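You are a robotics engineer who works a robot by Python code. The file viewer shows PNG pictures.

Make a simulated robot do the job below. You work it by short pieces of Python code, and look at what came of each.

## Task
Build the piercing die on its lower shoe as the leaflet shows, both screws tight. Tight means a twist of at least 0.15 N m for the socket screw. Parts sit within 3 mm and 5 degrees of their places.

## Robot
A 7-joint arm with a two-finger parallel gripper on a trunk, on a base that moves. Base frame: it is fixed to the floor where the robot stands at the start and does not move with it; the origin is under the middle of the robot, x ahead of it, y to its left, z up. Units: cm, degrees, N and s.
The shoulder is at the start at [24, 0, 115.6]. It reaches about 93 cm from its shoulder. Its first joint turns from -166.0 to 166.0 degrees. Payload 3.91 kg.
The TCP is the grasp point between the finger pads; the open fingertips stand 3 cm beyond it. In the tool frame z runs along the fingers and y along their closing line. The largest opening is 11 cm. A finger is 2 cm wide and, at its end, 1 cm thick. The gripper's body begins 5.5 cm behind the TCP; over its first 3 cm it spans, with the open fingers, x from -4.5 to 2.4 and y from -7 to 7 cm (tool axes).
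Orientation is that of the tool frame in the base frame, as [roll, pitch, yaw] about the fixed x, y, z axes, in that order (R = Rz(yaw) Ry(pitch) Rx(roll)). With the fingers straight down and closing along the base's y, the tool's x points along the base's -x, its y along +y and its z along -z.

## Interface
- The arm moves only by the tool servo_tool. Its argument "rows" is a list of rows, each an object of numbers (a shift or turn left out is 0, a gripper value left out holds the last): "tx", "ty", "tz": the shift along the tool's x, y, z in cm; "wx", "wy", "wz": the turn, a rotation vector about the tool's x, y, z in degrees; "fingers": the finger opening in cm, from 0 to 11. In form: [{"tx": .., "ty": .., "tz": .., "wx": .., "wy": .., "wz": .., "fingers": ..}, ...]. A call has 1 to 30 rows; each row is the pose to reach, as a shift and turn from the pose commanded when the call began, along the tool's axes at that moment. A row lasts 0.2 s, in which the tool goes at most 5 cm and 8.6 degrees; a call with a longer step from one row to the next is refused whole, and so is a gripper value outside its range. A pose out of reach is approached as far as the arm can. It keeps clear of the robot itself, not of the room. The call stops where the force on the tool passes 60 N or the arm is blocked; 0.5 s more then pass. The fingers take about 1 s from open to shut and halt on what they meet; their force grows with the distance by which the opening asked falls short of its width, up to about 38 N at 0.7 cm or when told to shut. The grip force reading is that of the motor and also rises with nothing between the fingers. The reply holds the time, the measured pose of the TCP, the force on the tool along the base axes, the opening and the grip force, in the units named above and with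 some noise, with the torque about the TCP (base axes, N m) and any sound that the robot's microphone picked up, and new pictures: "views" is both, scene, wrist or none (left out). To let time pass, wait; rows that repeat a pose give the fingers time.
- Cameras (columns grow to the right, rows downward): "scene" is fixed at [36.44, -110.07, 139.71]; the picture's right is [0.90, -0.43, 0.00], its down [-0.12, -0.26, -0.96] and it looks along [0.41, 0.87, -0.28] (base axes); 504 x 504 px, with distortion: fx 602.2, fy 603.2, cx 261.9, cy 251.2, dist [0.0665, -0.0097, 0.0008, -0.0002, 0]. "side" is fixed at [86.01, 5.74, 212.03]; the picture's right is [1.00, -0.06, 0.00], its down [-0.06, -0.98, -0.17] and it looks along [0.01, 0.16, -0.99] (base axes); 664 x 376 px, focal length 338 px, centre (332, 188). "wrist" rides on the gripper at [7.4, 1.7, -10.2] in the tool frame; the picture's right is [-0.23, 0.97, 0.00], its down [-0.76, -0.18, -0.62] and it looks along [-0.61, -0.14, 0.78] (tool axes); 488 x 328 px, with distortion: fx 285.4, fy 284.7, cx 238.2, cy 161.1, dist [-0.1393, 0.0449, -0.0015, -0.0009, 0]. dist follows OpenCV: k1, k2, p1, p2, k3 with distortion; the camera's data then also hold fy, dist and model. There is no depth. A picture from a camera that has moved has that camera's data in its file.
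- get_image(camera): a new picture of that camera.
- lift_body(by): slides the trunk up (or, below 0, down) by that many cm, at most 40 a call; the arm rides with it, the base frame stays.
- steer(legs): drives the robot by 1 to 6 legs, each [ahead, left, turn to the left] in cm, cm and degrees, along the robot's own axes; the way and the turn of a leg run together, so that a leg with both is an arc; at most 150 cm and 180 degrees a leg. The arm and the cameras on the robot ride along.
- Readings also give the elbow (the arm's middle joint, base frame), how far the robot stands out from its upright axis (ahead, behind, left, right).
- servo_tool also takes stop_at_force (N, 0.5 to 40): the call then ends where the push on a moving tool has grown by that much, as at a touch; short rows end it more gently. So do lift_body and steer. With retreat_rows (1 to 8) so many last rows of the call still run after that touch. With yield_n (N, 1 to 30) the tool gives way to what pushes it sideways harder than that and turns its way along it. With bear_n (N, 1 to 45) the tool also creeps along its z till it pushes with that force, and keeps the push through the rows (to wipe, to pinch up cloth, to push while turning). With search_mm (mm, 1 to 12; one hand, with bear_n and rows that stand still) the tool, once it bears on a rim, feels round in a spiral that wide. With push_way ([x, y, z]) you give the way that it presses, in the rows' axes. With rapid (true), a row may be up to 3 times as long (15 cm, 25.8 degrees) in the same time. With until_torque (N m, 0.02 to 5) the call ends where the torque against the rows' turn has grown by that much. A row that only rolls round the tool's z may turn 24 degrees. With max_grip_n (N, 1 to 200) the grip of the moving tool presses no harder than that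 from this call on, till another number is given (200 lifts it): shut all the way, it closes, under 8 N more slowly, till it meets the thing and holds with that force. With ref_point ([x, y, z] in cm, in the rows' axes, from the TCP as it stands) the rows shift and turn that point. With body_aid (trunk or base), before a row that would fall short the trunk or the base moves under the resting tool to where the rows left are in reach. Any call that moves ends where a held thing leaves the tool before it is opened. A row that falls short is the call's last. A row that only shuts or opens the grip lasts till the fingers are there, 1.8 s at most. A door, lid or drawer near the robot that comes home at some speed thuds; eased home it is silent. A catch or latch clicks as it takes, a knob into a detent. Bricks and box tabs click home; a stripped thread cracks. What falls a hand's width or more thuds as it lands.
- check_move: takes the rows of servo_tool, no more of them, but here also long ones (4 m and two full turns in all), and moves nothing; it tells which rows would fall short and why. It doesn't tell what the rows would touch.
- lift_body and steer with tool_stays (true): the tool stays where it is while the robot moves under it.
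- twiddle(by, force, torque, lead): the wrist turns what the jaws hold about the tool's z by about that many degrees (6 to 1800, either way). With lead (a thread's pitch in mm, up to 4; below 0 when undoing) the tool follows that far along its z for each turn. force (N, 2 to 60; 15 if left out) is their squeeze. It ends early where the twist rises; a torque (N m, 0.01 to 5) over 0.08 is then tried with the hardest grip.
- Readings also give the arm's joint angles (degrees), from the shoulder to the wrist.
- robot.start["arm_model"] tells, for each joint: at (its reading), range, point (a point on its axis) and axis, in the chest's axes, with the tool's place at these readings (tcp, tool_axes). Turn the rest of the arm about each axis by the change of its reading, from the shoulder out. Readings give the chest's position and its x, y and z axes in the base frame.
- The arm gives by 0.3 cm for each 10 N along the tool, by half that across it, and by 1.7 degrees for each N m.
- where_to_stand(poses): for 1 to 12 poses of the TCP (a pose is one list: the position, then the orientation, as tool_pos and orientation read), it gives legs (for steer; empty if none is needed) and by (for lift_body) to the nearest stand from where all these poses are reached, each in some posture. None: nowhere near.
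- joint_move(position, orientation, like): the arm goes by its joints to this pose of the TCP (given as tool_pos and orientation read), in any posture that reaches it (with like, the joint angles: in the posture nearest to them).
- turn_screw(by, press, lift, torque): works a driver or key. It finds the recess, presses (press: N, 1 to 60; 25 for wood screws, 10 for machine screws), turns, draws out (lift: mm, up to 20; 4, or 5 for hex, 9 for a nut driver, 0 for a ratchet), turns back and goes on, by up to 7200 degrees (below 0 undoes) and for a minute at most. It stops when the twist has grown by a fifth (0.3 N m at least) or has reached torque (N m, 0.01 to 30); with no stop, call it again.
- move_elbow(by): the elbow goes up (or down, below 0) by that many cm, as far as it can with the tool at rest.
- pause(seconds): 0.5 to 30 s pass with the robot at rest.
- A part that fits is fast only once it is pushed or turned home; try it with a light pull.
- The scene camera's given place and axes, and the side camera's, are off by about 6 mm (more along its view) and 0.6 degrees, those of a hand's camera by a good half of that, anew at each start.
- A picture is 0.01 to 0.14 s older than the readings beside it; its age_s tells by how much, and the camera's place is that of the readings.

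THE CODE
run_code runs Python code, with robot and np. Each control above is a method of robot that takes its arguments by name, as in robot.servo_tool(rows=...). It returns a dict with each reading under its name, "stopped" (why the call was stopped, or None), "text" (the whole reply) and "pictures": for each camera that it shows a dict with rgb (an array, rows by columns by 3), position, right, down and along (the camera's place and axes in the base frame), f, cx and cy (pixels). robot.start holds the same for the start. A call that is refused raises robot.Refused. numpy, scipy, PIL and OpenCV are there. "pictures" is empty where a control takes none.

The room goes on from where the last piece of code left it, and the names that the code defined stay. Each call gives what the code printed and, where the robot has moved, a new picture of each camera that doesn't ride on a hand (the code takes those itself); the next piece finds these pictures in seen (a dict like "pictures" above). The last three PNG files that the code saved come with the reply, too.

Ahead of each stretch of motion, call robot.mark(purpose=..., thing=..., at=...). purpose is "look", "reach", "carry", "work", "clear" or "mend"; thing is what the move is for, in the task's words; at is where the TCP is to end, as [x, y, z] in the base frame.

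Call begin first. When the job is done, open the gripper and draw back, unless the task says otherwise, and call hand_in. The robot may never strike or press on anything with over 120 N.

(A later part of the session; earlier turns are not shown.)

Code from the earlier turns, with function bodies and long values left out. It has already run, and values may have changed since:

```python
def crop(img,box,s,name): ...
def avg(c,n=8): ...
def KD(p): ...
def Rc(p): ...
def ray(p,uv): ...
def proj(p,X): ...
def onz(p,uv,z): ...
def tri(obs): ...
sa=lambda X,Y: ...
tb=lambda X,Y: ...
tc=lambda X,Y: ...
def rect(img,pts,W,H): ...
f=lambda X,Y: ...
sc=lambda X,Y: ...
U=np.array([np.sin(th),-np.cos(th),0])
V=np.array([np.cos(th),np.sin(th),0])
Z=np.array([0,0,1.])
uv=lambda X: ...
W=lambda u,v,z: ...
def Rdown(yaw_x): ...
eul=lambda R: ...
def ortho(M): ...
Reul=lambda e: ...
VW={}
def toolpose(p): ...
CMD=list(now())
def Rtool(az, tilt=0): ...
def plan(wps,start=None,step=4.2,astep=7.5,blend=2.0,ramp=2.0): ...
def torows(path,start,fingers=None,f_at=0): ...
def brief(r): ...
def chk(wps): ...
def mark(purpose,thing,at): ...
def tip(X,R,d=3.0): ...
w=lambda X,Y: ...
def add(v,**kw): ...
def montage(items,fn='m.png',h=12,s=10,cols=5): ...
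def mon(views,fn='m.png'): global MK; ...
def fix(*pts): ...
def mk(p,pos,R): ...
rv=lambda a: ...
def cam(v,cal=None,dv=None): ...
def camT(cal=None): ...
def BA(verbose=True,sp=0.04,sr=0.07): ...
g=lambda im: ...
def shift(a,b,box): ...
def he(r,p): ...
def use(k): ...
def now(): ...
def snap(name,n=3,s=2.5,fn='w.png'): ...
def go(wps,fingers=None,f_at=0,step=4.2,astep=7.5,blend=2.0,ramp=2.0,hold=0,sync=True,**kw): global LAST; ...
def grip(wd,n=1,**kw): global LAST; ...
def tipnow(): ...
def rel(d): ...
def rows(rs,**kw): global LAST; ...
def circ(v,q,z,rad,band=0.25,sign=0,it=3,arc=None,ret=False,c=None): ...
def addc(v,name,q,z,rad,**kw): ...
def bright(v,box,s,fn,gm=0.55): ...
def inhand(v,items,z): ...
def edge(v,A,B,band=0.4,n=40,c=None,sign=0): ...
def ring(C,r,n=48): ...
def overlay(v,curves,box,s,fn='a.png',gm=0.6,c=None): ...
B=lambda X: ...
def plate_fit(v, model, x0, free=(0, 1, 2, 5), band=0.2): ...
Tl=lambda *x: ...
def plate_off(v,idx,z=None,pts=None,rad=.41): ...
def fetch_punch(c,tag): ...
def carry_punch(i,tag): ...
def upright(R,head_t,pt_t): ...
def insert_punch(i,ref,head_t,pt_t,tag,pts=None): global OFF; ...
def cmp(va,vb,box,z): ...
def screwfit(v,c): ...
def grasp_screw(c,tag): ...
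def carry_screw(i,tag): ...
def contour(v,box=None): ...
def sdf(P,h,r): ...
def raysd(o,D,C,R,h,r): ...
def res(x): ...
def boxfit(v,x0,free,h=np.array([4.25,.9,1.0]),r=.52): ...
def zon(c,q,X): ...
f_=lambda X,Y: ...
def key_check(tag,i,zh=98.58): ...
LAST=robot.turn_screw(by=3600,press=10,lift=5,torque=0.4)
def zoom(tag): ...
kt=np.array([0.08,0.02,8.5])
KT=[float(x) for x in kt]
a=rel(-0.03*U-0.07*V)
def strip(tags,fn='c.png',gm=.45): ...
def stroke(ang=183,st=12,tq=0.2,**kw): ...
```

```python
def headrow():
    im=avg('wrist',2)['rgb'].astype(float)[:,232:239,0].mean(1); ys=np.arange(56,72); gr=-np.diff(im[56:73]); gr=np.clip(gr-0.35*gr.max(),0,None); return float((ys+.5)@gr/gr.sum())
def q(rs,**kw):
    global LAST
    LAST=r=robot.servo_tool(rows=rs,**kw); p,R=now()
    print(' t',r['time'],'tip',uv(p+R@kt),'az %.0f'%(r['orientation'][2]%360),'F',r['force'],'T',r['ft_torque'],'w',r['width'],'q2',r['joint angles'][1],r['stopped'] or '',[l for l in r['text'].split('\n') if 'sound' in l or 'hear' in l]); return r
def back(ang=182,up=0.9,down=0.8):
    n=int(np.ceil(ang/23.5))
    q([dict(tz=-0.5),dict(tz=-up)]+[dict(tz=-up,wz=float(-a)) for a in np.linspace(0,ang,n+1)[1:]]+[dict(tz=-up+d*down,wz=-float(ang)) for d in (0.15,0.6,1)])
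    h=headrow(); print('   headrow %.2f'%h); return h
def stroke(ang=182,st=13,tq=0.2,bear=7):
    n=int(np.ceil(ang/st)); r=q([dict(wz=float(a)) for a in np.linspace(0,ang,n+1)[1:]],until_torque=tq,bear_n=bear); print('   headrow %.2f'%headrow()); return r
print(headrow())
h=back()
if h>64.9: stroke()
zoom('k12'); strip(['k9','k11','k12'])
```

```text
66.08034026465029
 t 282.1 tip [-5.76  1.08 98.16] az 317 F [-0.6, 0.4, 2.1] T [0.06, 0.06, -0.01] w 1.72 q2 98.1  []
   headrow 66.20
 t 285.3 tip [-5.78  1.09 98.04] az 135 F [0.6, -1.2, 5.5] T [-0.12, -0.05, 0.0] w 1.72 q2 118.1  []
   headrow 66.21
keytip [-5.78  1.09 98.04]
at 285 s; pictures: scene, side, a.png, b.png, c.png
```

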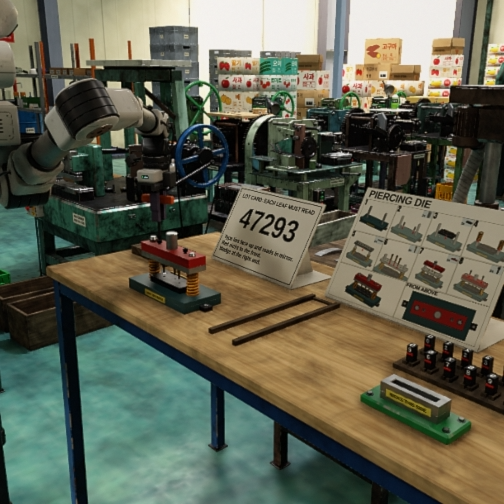

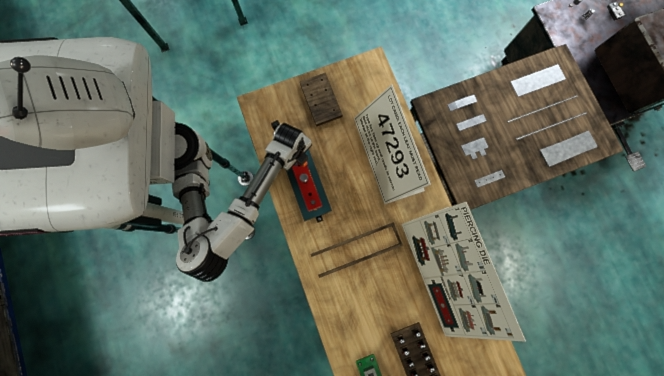

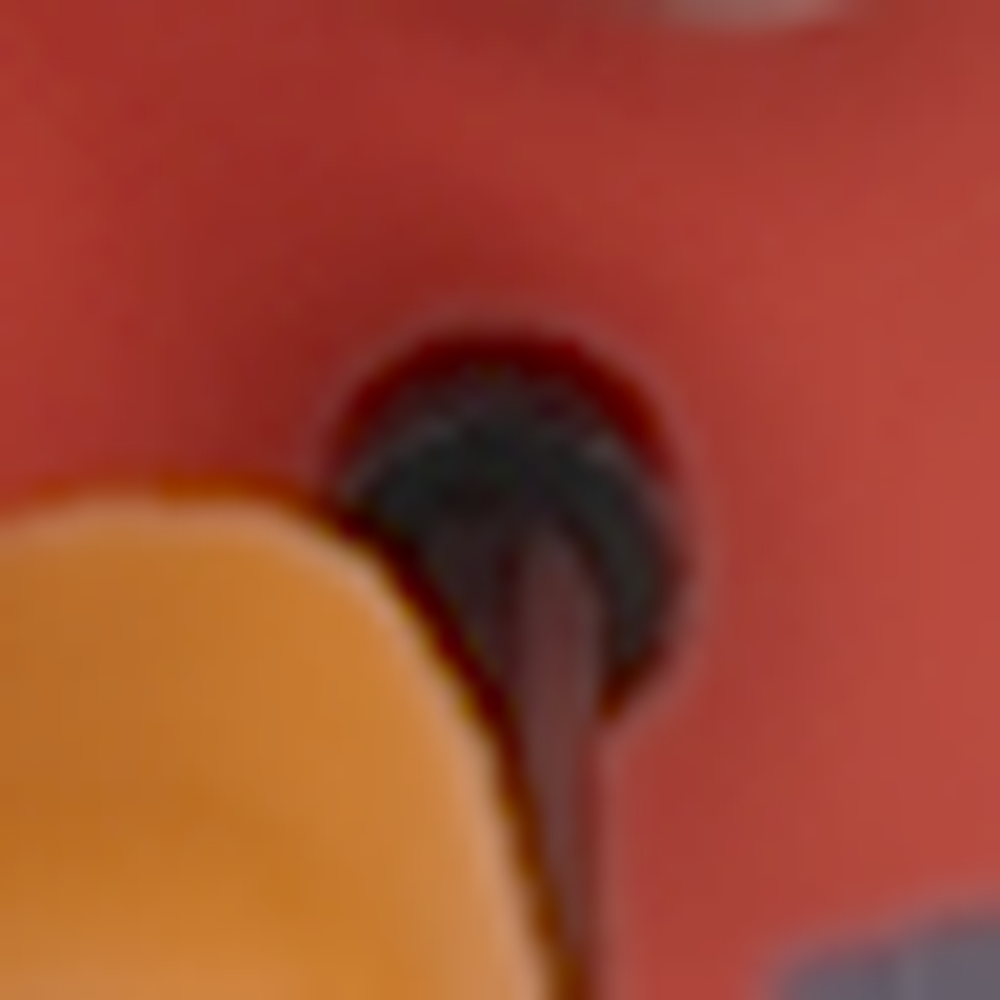

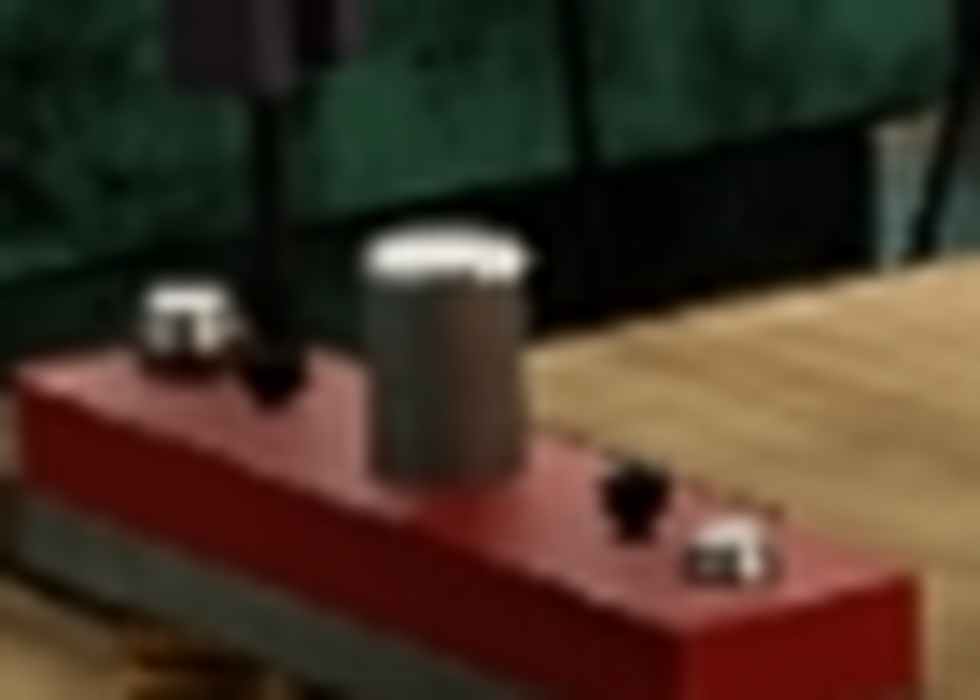

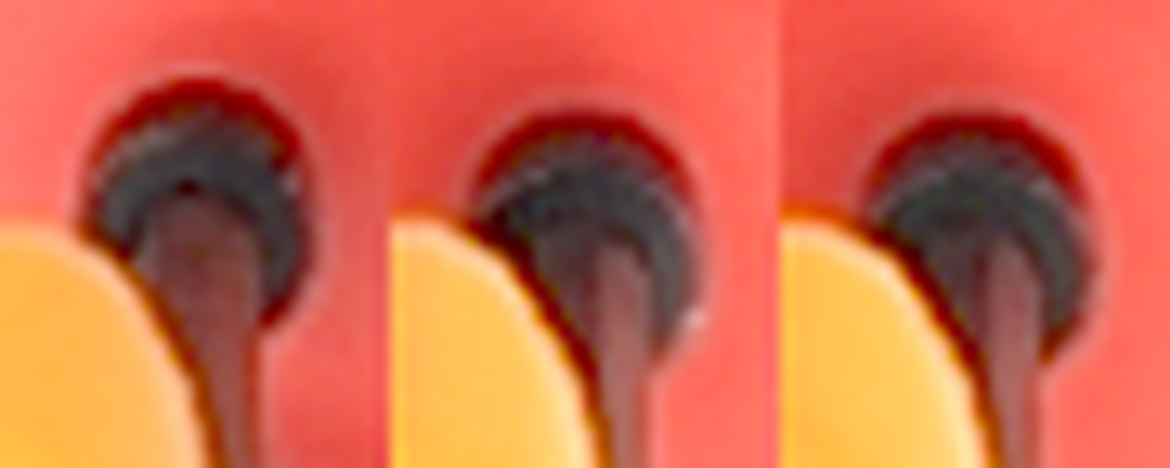

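```python
def adv(ref,box=(140,180,180,220)): return shift(VW[ref]['rgb'],avg('scene',3)['rgb'],box)[1]*0.262
print('advance',adv('k11s'))
for i in range(7):
    h=back()
    if h<65 or LAST['stopped']: break
    r=stroke(); print('   advance %.3f'%adv('k11s') if not r['stopped'] else '')
    if r['stopped']: break
zoom('k13'); print(LAST['text'])
```

```text
advance 0.02169476
 t 288.3 tip [-5.75  0.98 98.1 ] az 317 F [0.3, 0.7, -0.1] T [-0.02, 0.01, -0.01] w 1.72 q2 99.1  []
   headrow 66.18
 t 291.6 tip [-5.82  1.08 97.92] az 135 F [1.6, -1.4, 5.6] T [-0.1, -0.06, 0.0] w 1.72 q2 118.4  []
   headrow 66.27
   advance 0.039
 t 294.7 tip [-5.7   1.07 98.04] az 317 F [1.3, 0.0, 4.4] T [-0.02, 0.0, -0.02] w 1.72 q2 99.2  []
   headrow 66.26
 t 297.9 tip [-5.77  0.95 97.93] az 135 F [2.2, -1.5, 7.7] T [-0.15, -0.07, -0.01] w 1.72 q2 118.5  []
   headrow 66.36
   advance 0.065
 t 300.8 tip [-5.73  0.92 97.93] az 317 F [0.9, 1.9, 2.5] T [0.15, -0.06, 0.01] w 1.72 q2 98.9  []
   headrow 66.37
 t 304.0 tip [-5.77  1.03 97.84] az 135 F [2.3, 1.3, 5.6] T [0.04, -0.18, -0.03] w 1.72 q2 118.0  []
   headrow 66.56
   advance 0.098
 t 306.9 tip [-5.69  1.03 97.84] az 317 F [0.2, 0.5, 4.0] T [0.08, -0.04, -0.03] w 1.72 q2 99.0  []
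   headrow 66.51
 t 310.2 tip [-5.86  1.1  97.67] az 135 F [2.2, -1.0, 6.3] T [-0.06, -0.1, 0.04] w 1.72 q2 118.0  []
   headrow 66.80
   advance 0.113
 t 313.0 tip [-5.77  1.01 98.17] az 317 F [-1.7, 0.8, 16.1] T [0.04, 0.14, -0.05] w 1.72 q2 99.0  []
   headrow 63.16
keytip [-5.77  1.01 98.17]
time: 313.0
tool_pos: [76.67, 34.38, 106.67]
orientation: [-180.0, 0.1, -43.1]
force: [-1.7, 0.8, 16.1]
ft_torque: [0.04, 0.14, -0.05]
width: 1.72
gripper_force: 37.5
joint angles: [71.1, 99.0, -70.0, 136.7, 111.0, -96.7, -68.5]
elbow: [60.79, 2.33, 121.7]
joints allow a turn about the tool's z of: [100.0, -110.0]
trunk travel left (down, up): [-66.4, 1.8]
robot x, y, heading: [22.21, 34.58, -0.1]
stands out: [61.0, 34.0, 34.0, 38.7]
chest position: [35.91, 34.7, 114.9]
chest axes: [[1.0, 0.0022, 0.001], [-0.0022, 1.0, 0.0], [-0.001, 0.0, 1.0]]
hardest press of base, trunk or arm so far: 42 N
at 313 s; hardest press of base, trunk or arm so far: 42 N; pictures: scene, side, a.png, b.png
```

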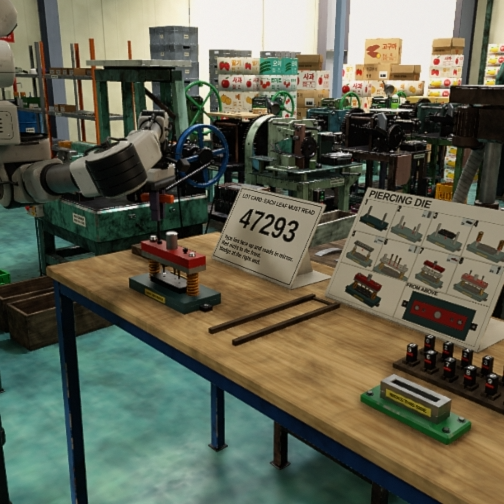

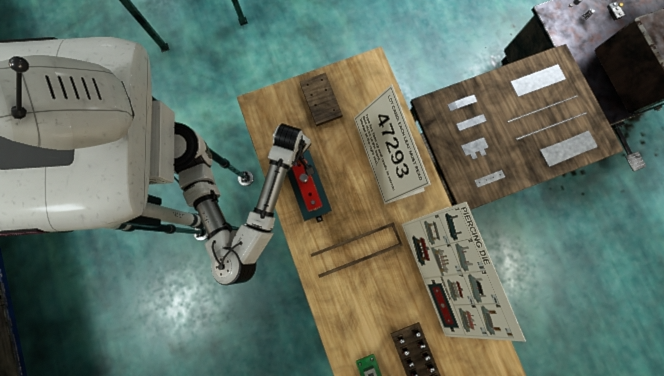

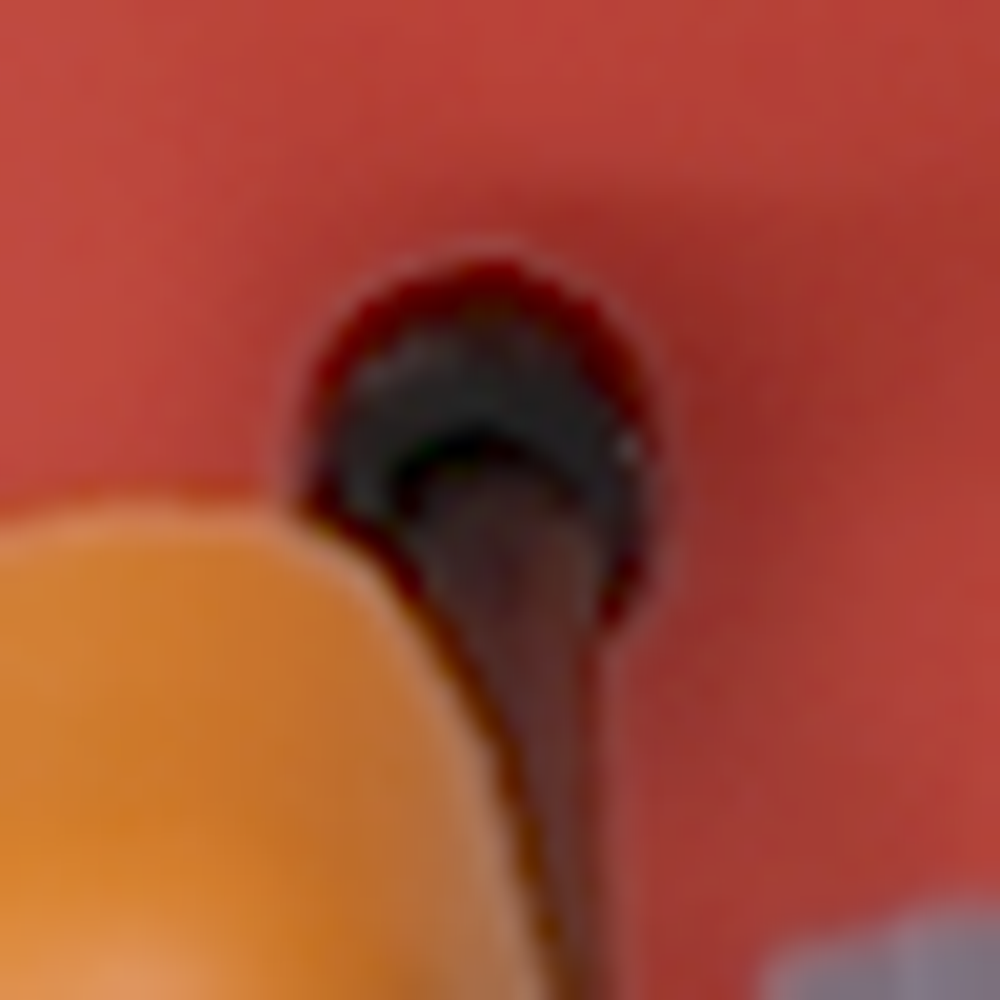

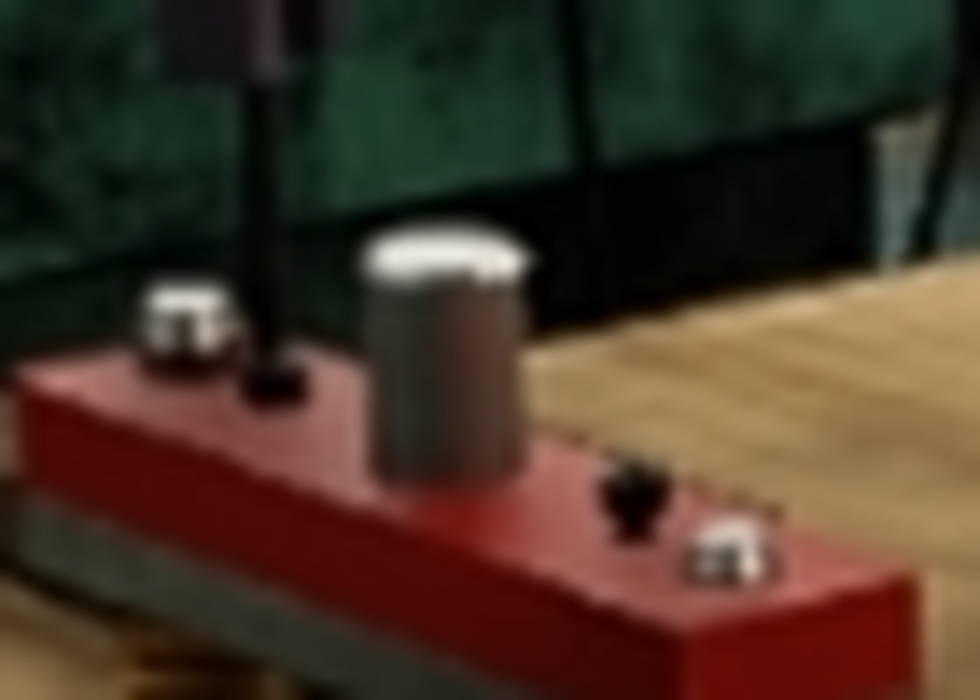

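```python
mark('mend','socket screw',now()[0]+1.5*Z)
q([dict(tz=-0.8),dict(tz=-1.6),dict(tz=-2.0)])
LAST=robot.steer(legs=[[-10,-14,0]],tool_stays=True); print(LAST['text'])
zoom('k14'); snap('k14b')
```

```text
t 314.0 tip [-5.75  0.92 99.68] az 317 F [-0.3, 0.1, -0.2] T [0.02, -0.01, 0.03] w 1.72 q2 100.6  []
time: 318.0
tool_pos: [76.87, 34.42, 108.19]
orientation: [179.9, 0.0, -43.1]
force: [-0.4, 0.4, -0.7]
ft_torque: [-0.02, -0.01, -0.01]
width: 1.72
gripper_force: 37.9
joint angles: [41.3, 105.6, -78.5, 114.2, 108.9, -93.8, -61.7]
elbow: [64.4, 0.55, 124.94]
trunk travel left (down, up): [-66.4, 1.9]
robot x, y, heading: [12.22, 21.13, 0.0]
stands out: [71.0, 34.0, 34.0, 34.0]
chest position: [26.17, 20.67, 114.79]
chest axes: [[1.0, 0.0022, -0.0002], [-0.0022, 1.0, -0.0002], [0.0002, 0.0002, 1.0]]
hardest press of base, trunk or arm so far: 42 N
keytip [-5.73  1.2  99.69]
at 318 s; hardest press of base, trunk or arm so far: 42 N; pictures: scene, side, a.png, b.png, w.png
```

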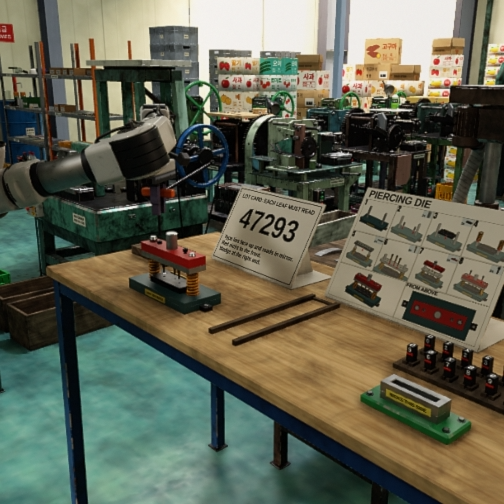

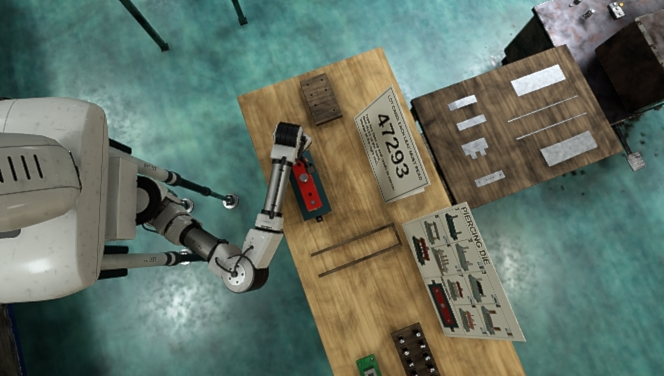

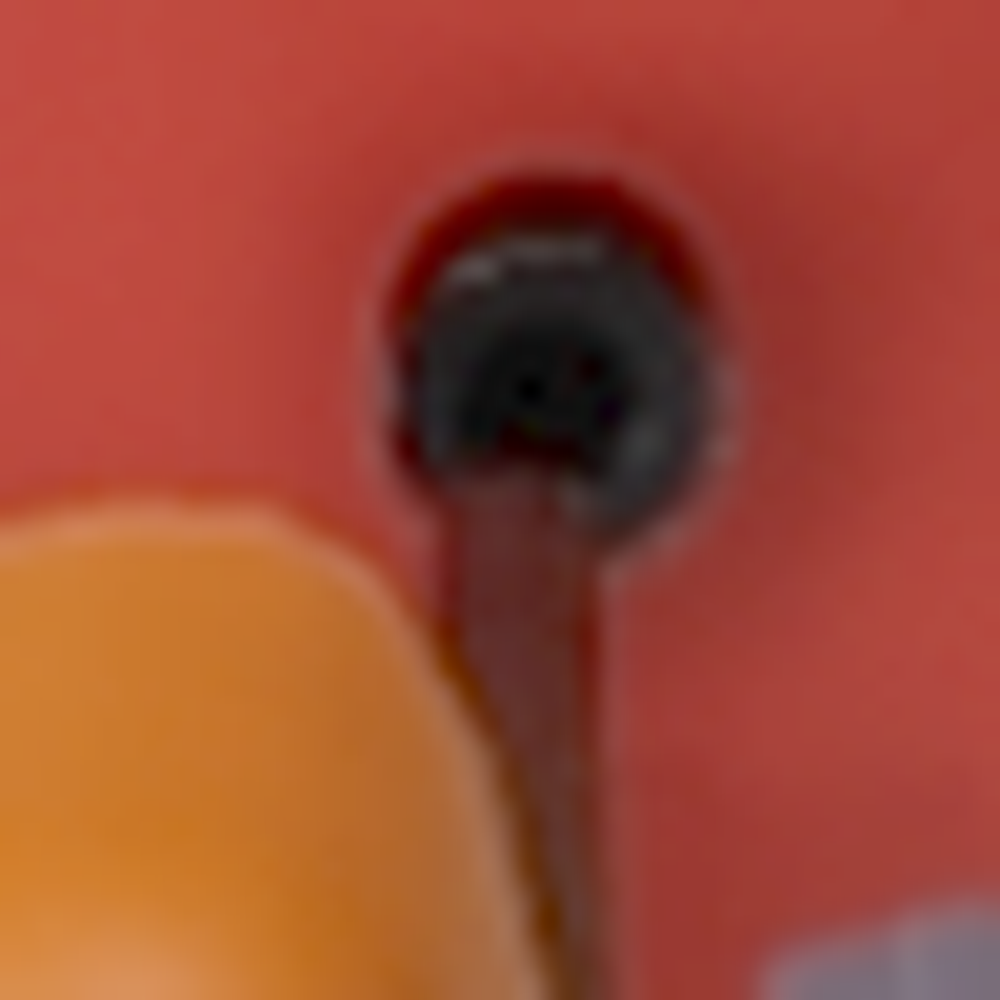

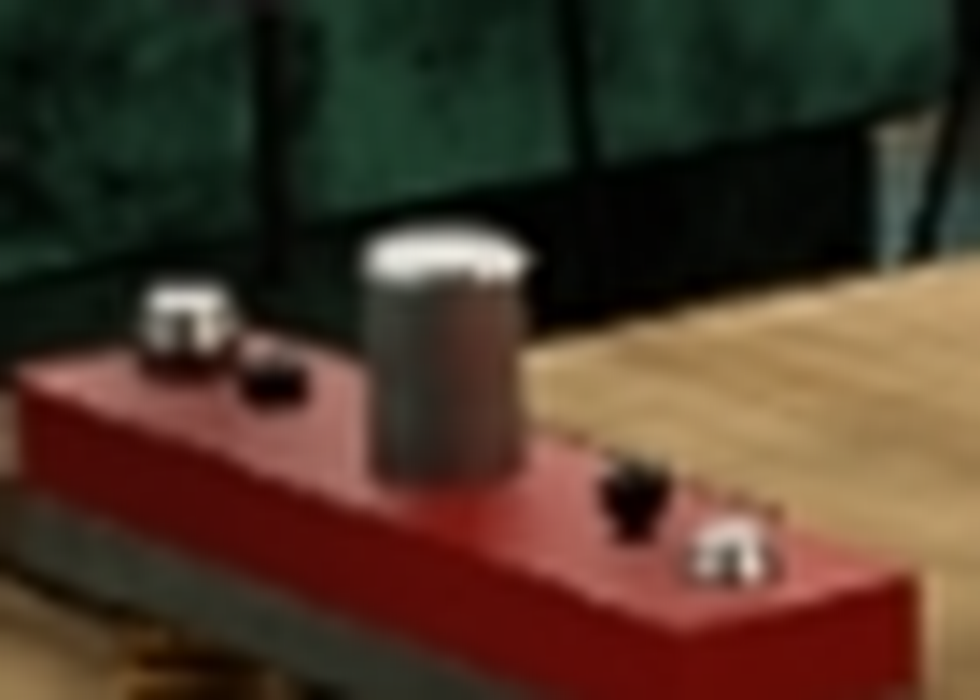

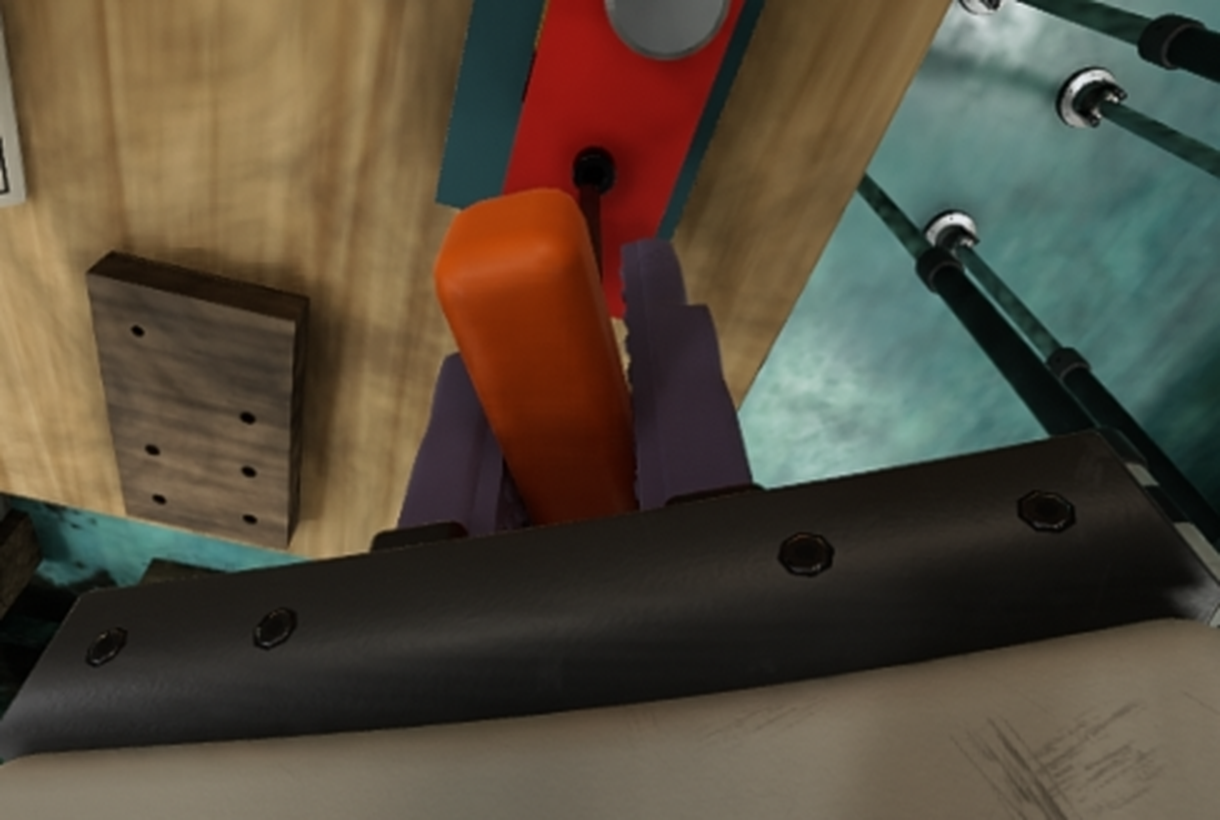

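```python
p,R=now(); CMD[:]=now()
chk([(p-1.9*Z,Rtool(a)) for a in (317,257,197,135,197,257,317,377)])
sockT=onz(camT(),(237.0,69.25),10.02); tipT=onz(camT(),(234.95,76.0),8.5); print(sockT,tipT)
def headcol():
    im=avg('wrist',2)['rgb'].astype(float)[...,0]; pr=im[68:73,220:251].mean(0); gr=np.diff(pr); xs=np.arange(220,250)+.5
    a=np.clip(-gr-0.35*(-gr).max(),0,None); b=np.clip(gr-0.35*gr.max(),0,None); return float((a@xs/a.sum()+b@xs/b.sum())/2)
d=sockT-tipT
q([dict(tx=float(d[0]),ty=float(d[1]),tz=z) for z in (0.4,0.9,1.3)])
print(headrow(),headcol()); zoom('k15')
```

```text
would fall short: row 4, 5 (row 4: joint 6, 7 at its end (1 is at the shoulder); short by 0.1 cm and 63.0 degrees; another posture of the arm reaches the last pose; with body_aid the robot looks for a place from which the rows are in reach)
[ 0.02  0.15 10.02] [0.13 0.03 8.5 ]
 t 318.9 tip [-5.74  1.13 98.36] az 317 F [0.5, 0.3, -1.4] T [0.0, -0.04, 0.01] w 1.72 q2 104.5  []
62.86293653773938 235.85683058499305
keytip [-5.74  1.13 98.36]
at 319 s; hardest press of base, trunk or arm so far: 42 N; pictures: scene, side, a.png, b.png
```

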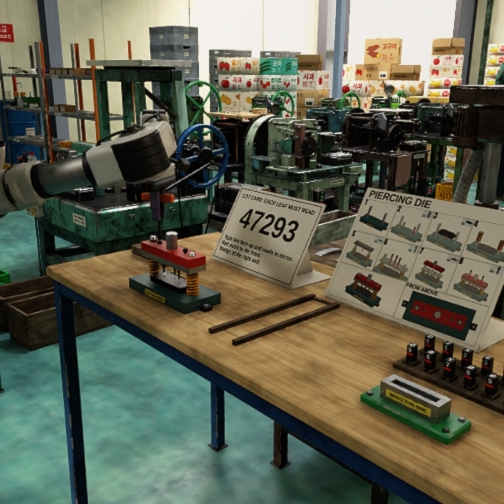

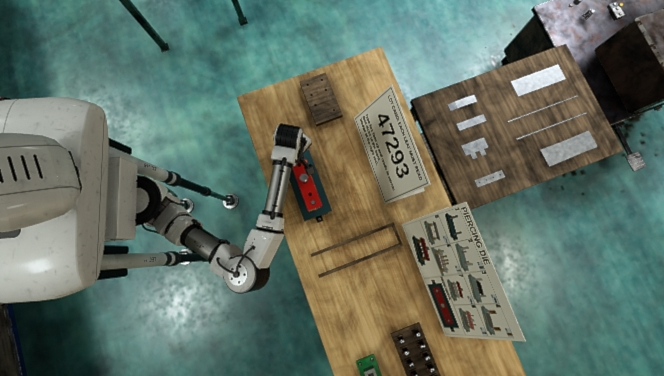

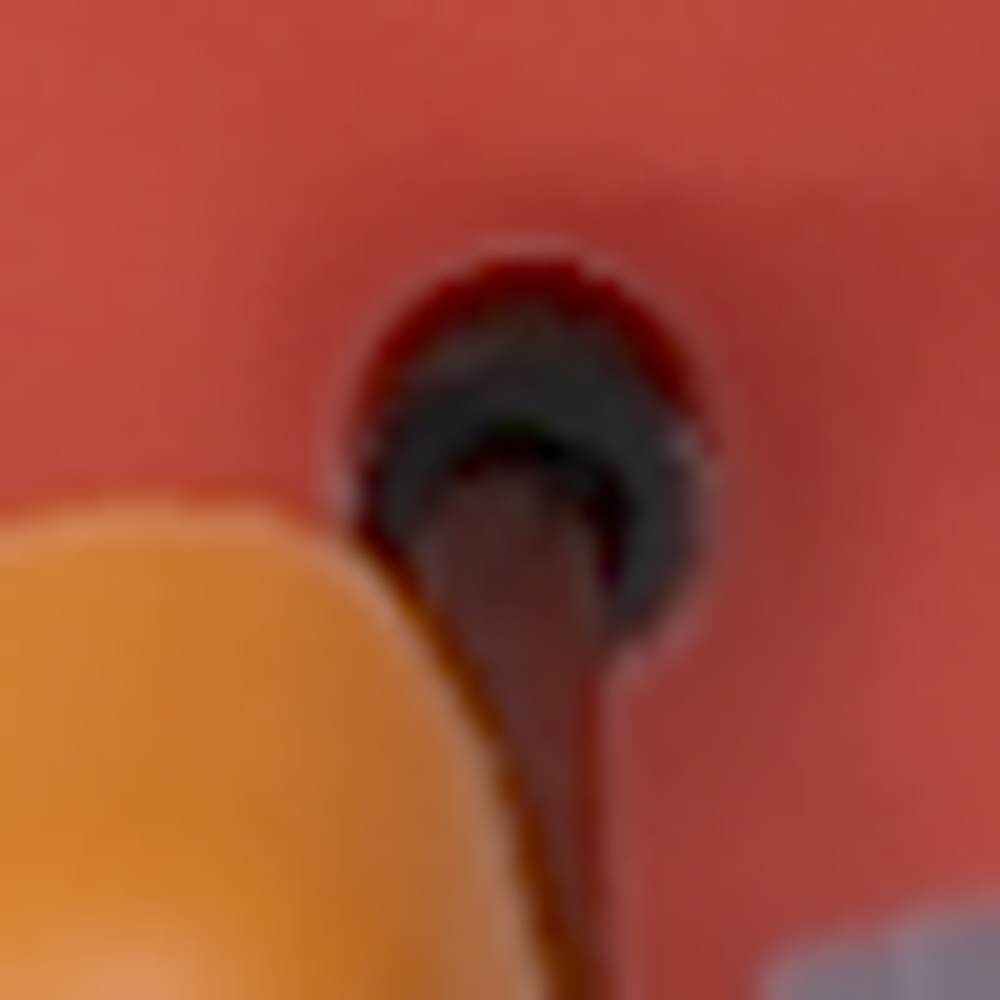

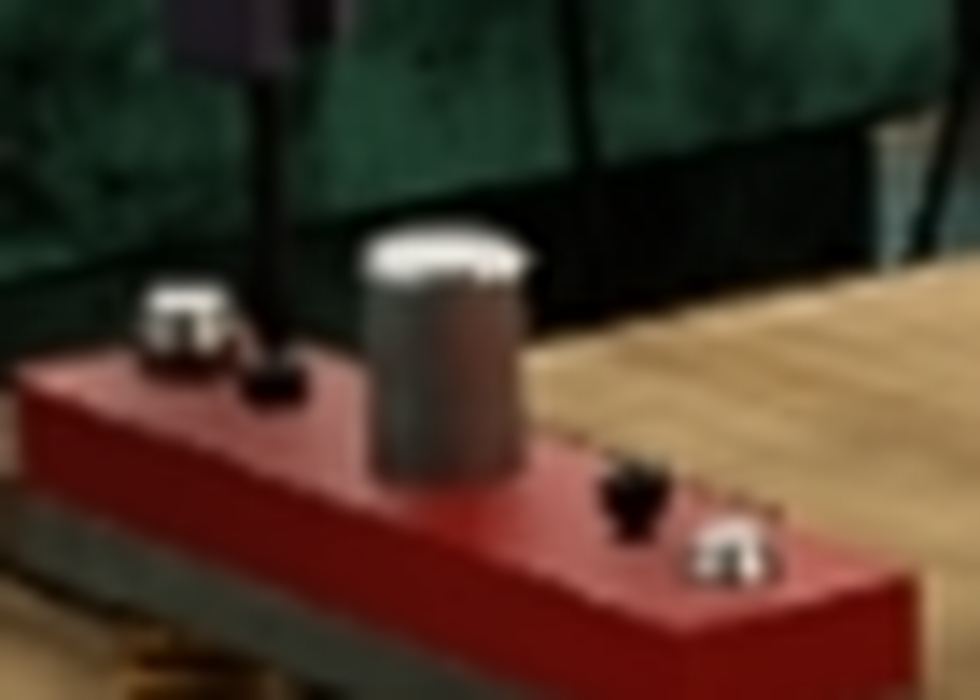

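```python
mark('work','socket screw',now()[0]-0.7*Z)
q([dict(tx=0.02,ty=0.07,tz=z) for z in (0.05,0.3,0.55,0.8)])
h=headrow(); print(h,headcol())
def stroke2(ang=182,st=10,tq=0.25):
    n=int(np.ceil(ang/st)); r=q([dict(wz=float(a)) for a in np.linspace(0,ang,n+1)[1:]],until_torque=tq); print('   headrow %.2f'%headrow()); return r
if h>65.5: stroke2(st=8)
zoom('k16'); print(LAST['text'])
```

```text
t 320.0 tip [-5.68  1.07 97.78] az 317 F [0.0, -0.1, 3.4] T [0.05, 0.0, 0.0] w 1.72 q2 103.9  []
66.85460392687881 234.637158808933
 t 325.0 tip [-5.79  1.04 97.73] az 135 F [1.4, -0.1, 0.8] T [0.02, -0.09, 0.02] w 1.72 q2 108.1  []
   headrow 66.94
keytip [-5.79  1.04 97.73]
time: 325.0
tool_pos: [76.75, 34.26, 106.23]
orientation: [179.8, 0.0, 134.6]
force: [1.4, -0.1, 0.8]
ft_torque: [0.02, -0.09, 0.02]
width: 1.72
gripper_force: 38.3
joint angles: [42.3, 108.1, -82.6, 115.7, 109.4, -88.4, 119.9]
elbow: [63.7, 0.28, 126.41]
joints allow a turn about the tool's z of: [60.0, -290.0]
trunk travel left (down, up): [-66.4, 1.9]
robot x, y, heading: [12.21, 21.12, 0.0]
stands out: [70.2, 34.0, 34.0, 34.0]
chest position: [26.16, 20.63, 114.76]
chest axes: [[1.0, 0.0022, -0.0002], [-0.0022, 1.0, 0.0001], [0.0002, -0.0001, 1.0]]
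hardest press of base, trunk or arm so far: 42 N
at 325 s; hardest press of base, trunk or arm so far: 42 N; pictures: scene, side, a.png, b.png
```

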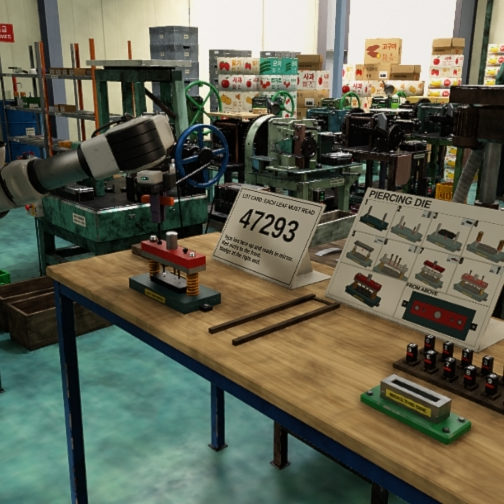

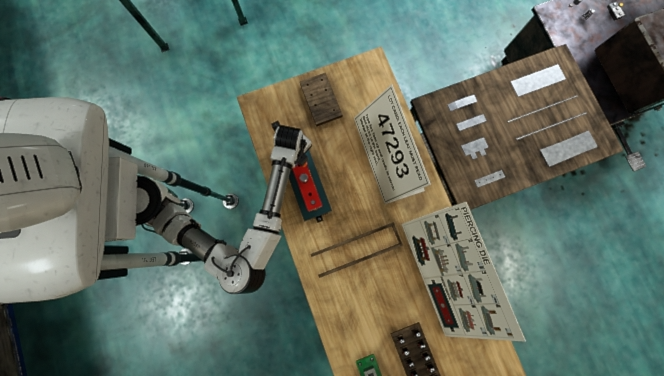

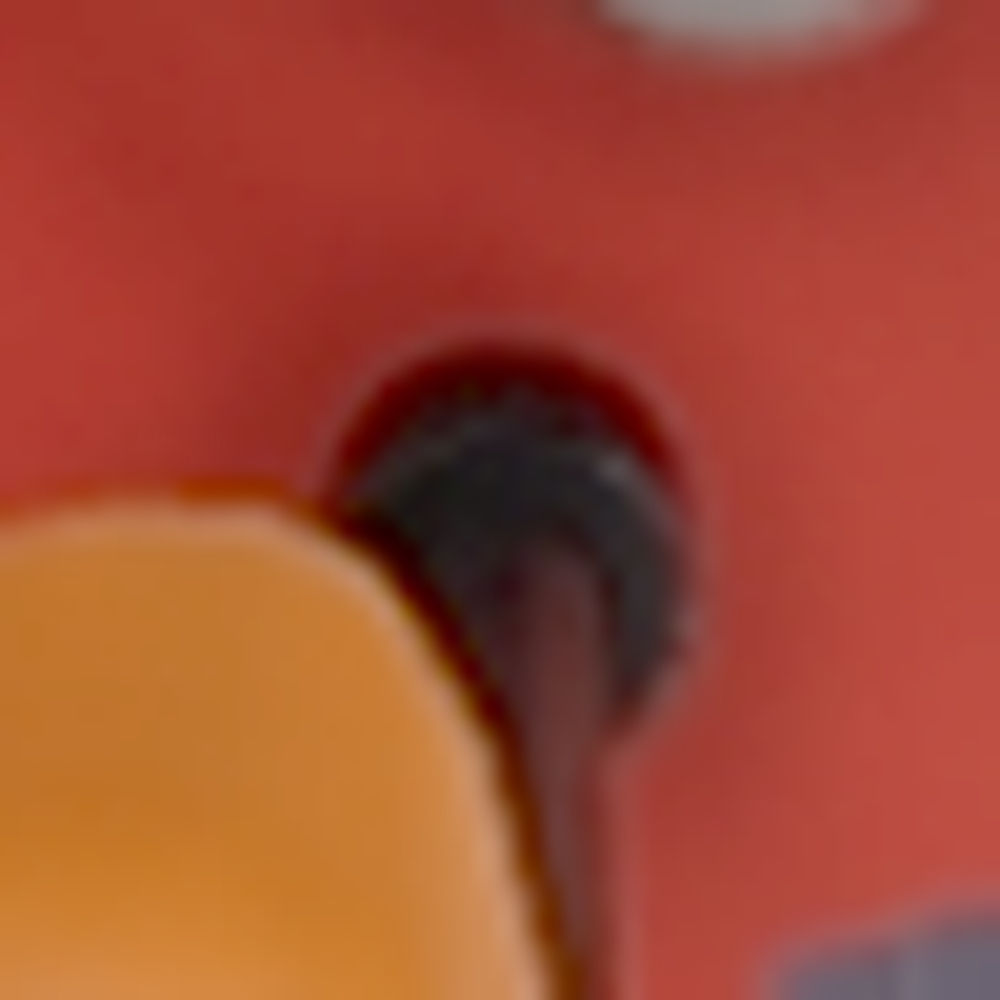

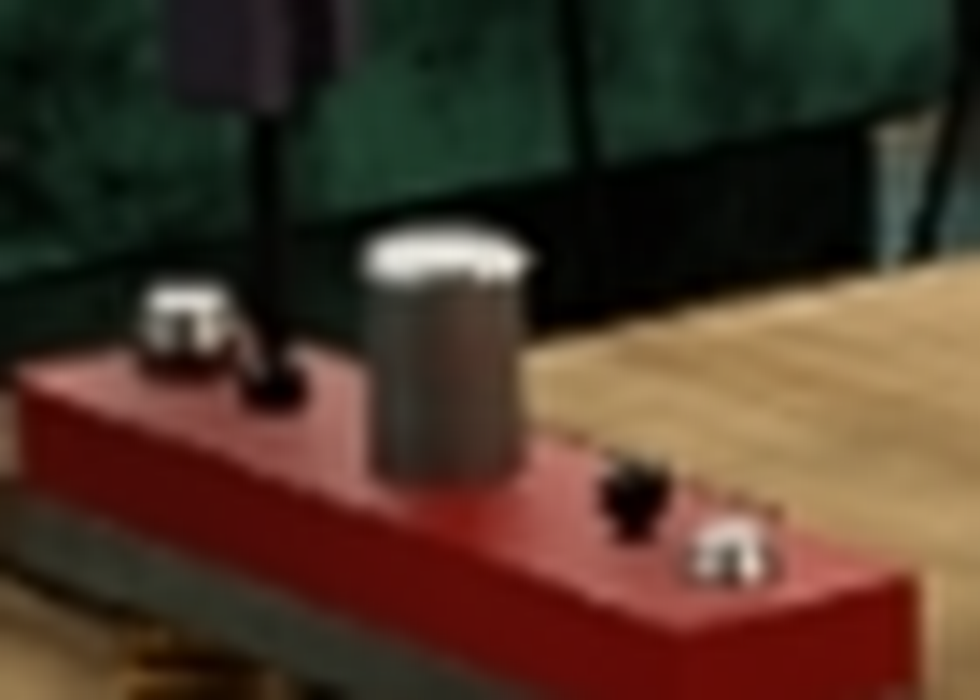

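```python
print(now())
print(LAST['text'])
zoom('s0')
print(headrow(), headcol())
```

```text
(array([ 76.75,  34.26, 106.23]), array([[-0.7 ,  0.71,  0.  ],
       [ 0.71,  0.7 ,  0.  ],
       [ 0.  ,  0.  , -1.  ]]))
time: 325.0
tool_pos: [76.75, 34.26, 106.23]
orientation: [179.8, 0.0, 134.6]
force: [1.4, -0.1, 0.8]
ft_torque: [0.02, -0.09, 0.02]
width: 1.72
gripper_force: 38.3
joint angles: [42.3, 108.1, -82.6, 115.7, 109.4, -88.4, 119.9]
elbow: [63.7, 0.28, 126.41]
joints allow a turn about the tool's z of: [60.0, -290.0]
trunk travel left (down, up): [-66.4, 1.9]
robot x, y, heading: [12.21, 21.12, 0.0]
stands out: [70.2, 34.0, 34.0, 34.0]
chest position: [26.16, 20.63, 114.76]
chest axes: [[1.0, 0.0022, -0.0002], [-0.0022, 1.0, 0.0001], [0.0002, -0.0001, 1.0]]
hardest press of base, trunk or arm so far: 42 N
keytip [-5.79  1.04 97.73]
66.9313725490196 234.86527518688015
at 325 s; hardest press of base, trunk or arm so far: 42 N; pictures: a.png, b.png
```

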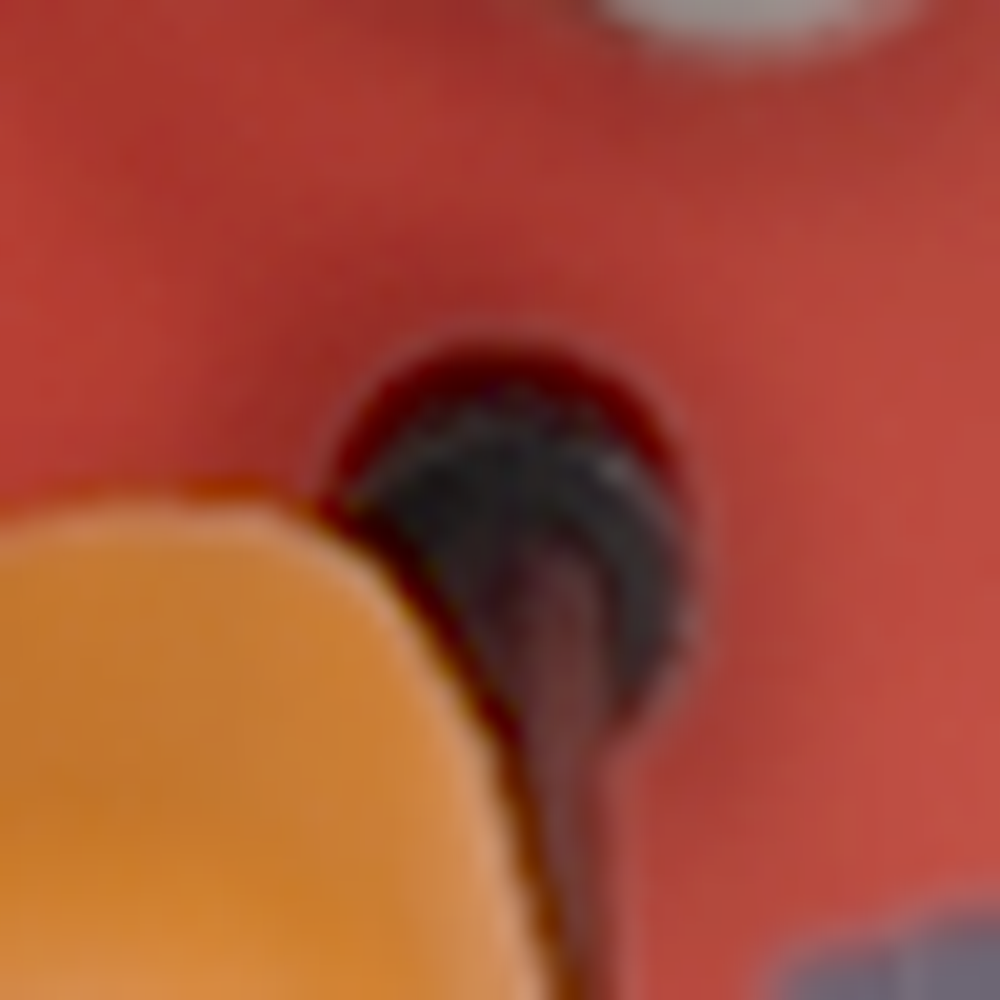

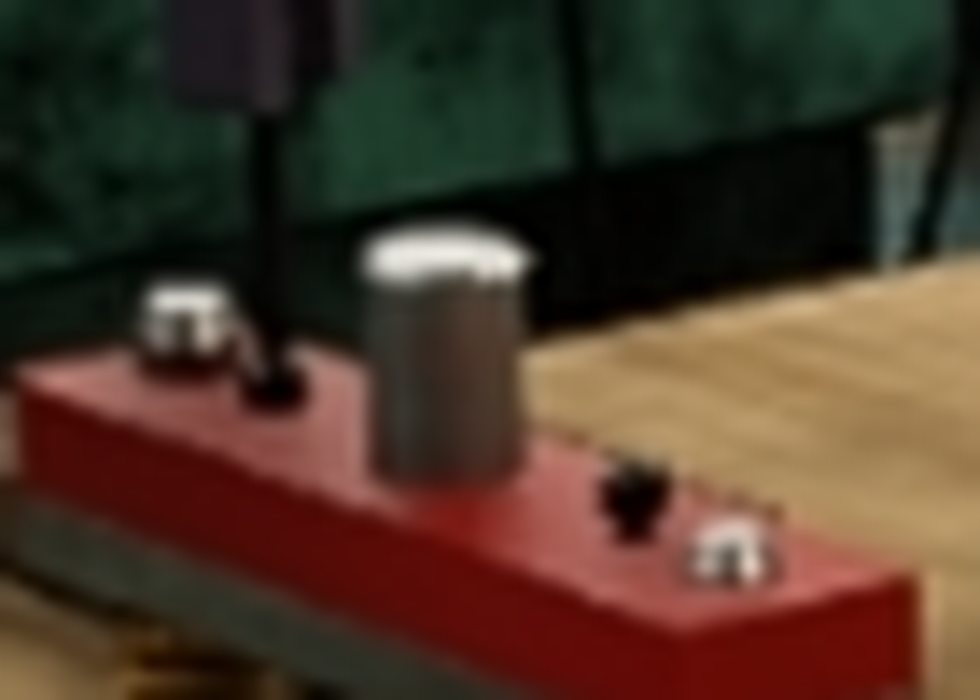

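```python
mark('work','left socket screw',now()[0])
h=back(up=0.75,down=0.85)
if h>65.5:
    r=stroke2(st=8)
    print(r['text'])
zoom('s1')
```

```text
t 327.7 tip [-5.67  1.08 97.73] az 317 F [0.7, -0.5, 5.1] T [0.01, -0.03, 0.0] w 1.72 q2 97.3  []
   headrow 66.82
 t 329.5 tip [-5.67  1.03 97.71] az 276 F [0.1, 0.2, 0.2] T [-0.07, -0.03, -0.02] w 1.72 q2 99.9 stopped in row 7: the torque grew by the amount asked; the commanded pose is now the measured one []
   headrow 66.93
time: 329.5
tool_pos: [76.74, 34.29, 106.21]
orientation: [-179.8, 0.1, -83.6]
force: [0.1, 0.2, 0.2]
ft_torque: [-0.07, -0.03, -0.02]
width: 1.72
gripper_force: 37.9
joint angles: [40.8, 99.9, -77.7, 115.9, 104.1, -96.3, -19.3]
elbow: [64.94, 0.2, 121.82]
joints allow a turn about the tool's z of: [200.0, -150.0]
trunk travel left (down, up): [-66.4, 1.8]
robot x, y, heading: [12.21, 21.12, 0.0]
stands out: [70.3, 34.0, 34.0, 34.0]
chest position: [26.21, 20.6, 114.89]
chest axes: [[1.0, 0.0022, 0.0001], [-0.0022, 1.0, 0.0], [-0.0001, 0.0, 1.0]]
hardest press of base, trunk or arm so far: 42 N
stopped in row 7: the torque grew by the amount asked; the commanded pose is now the measured one
keytip [-5.67  1.03 97.71]
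at 329 s; hardest press of base, trunk or arm so far: 42 N; pictures: scene, side, a.png, b.png
```

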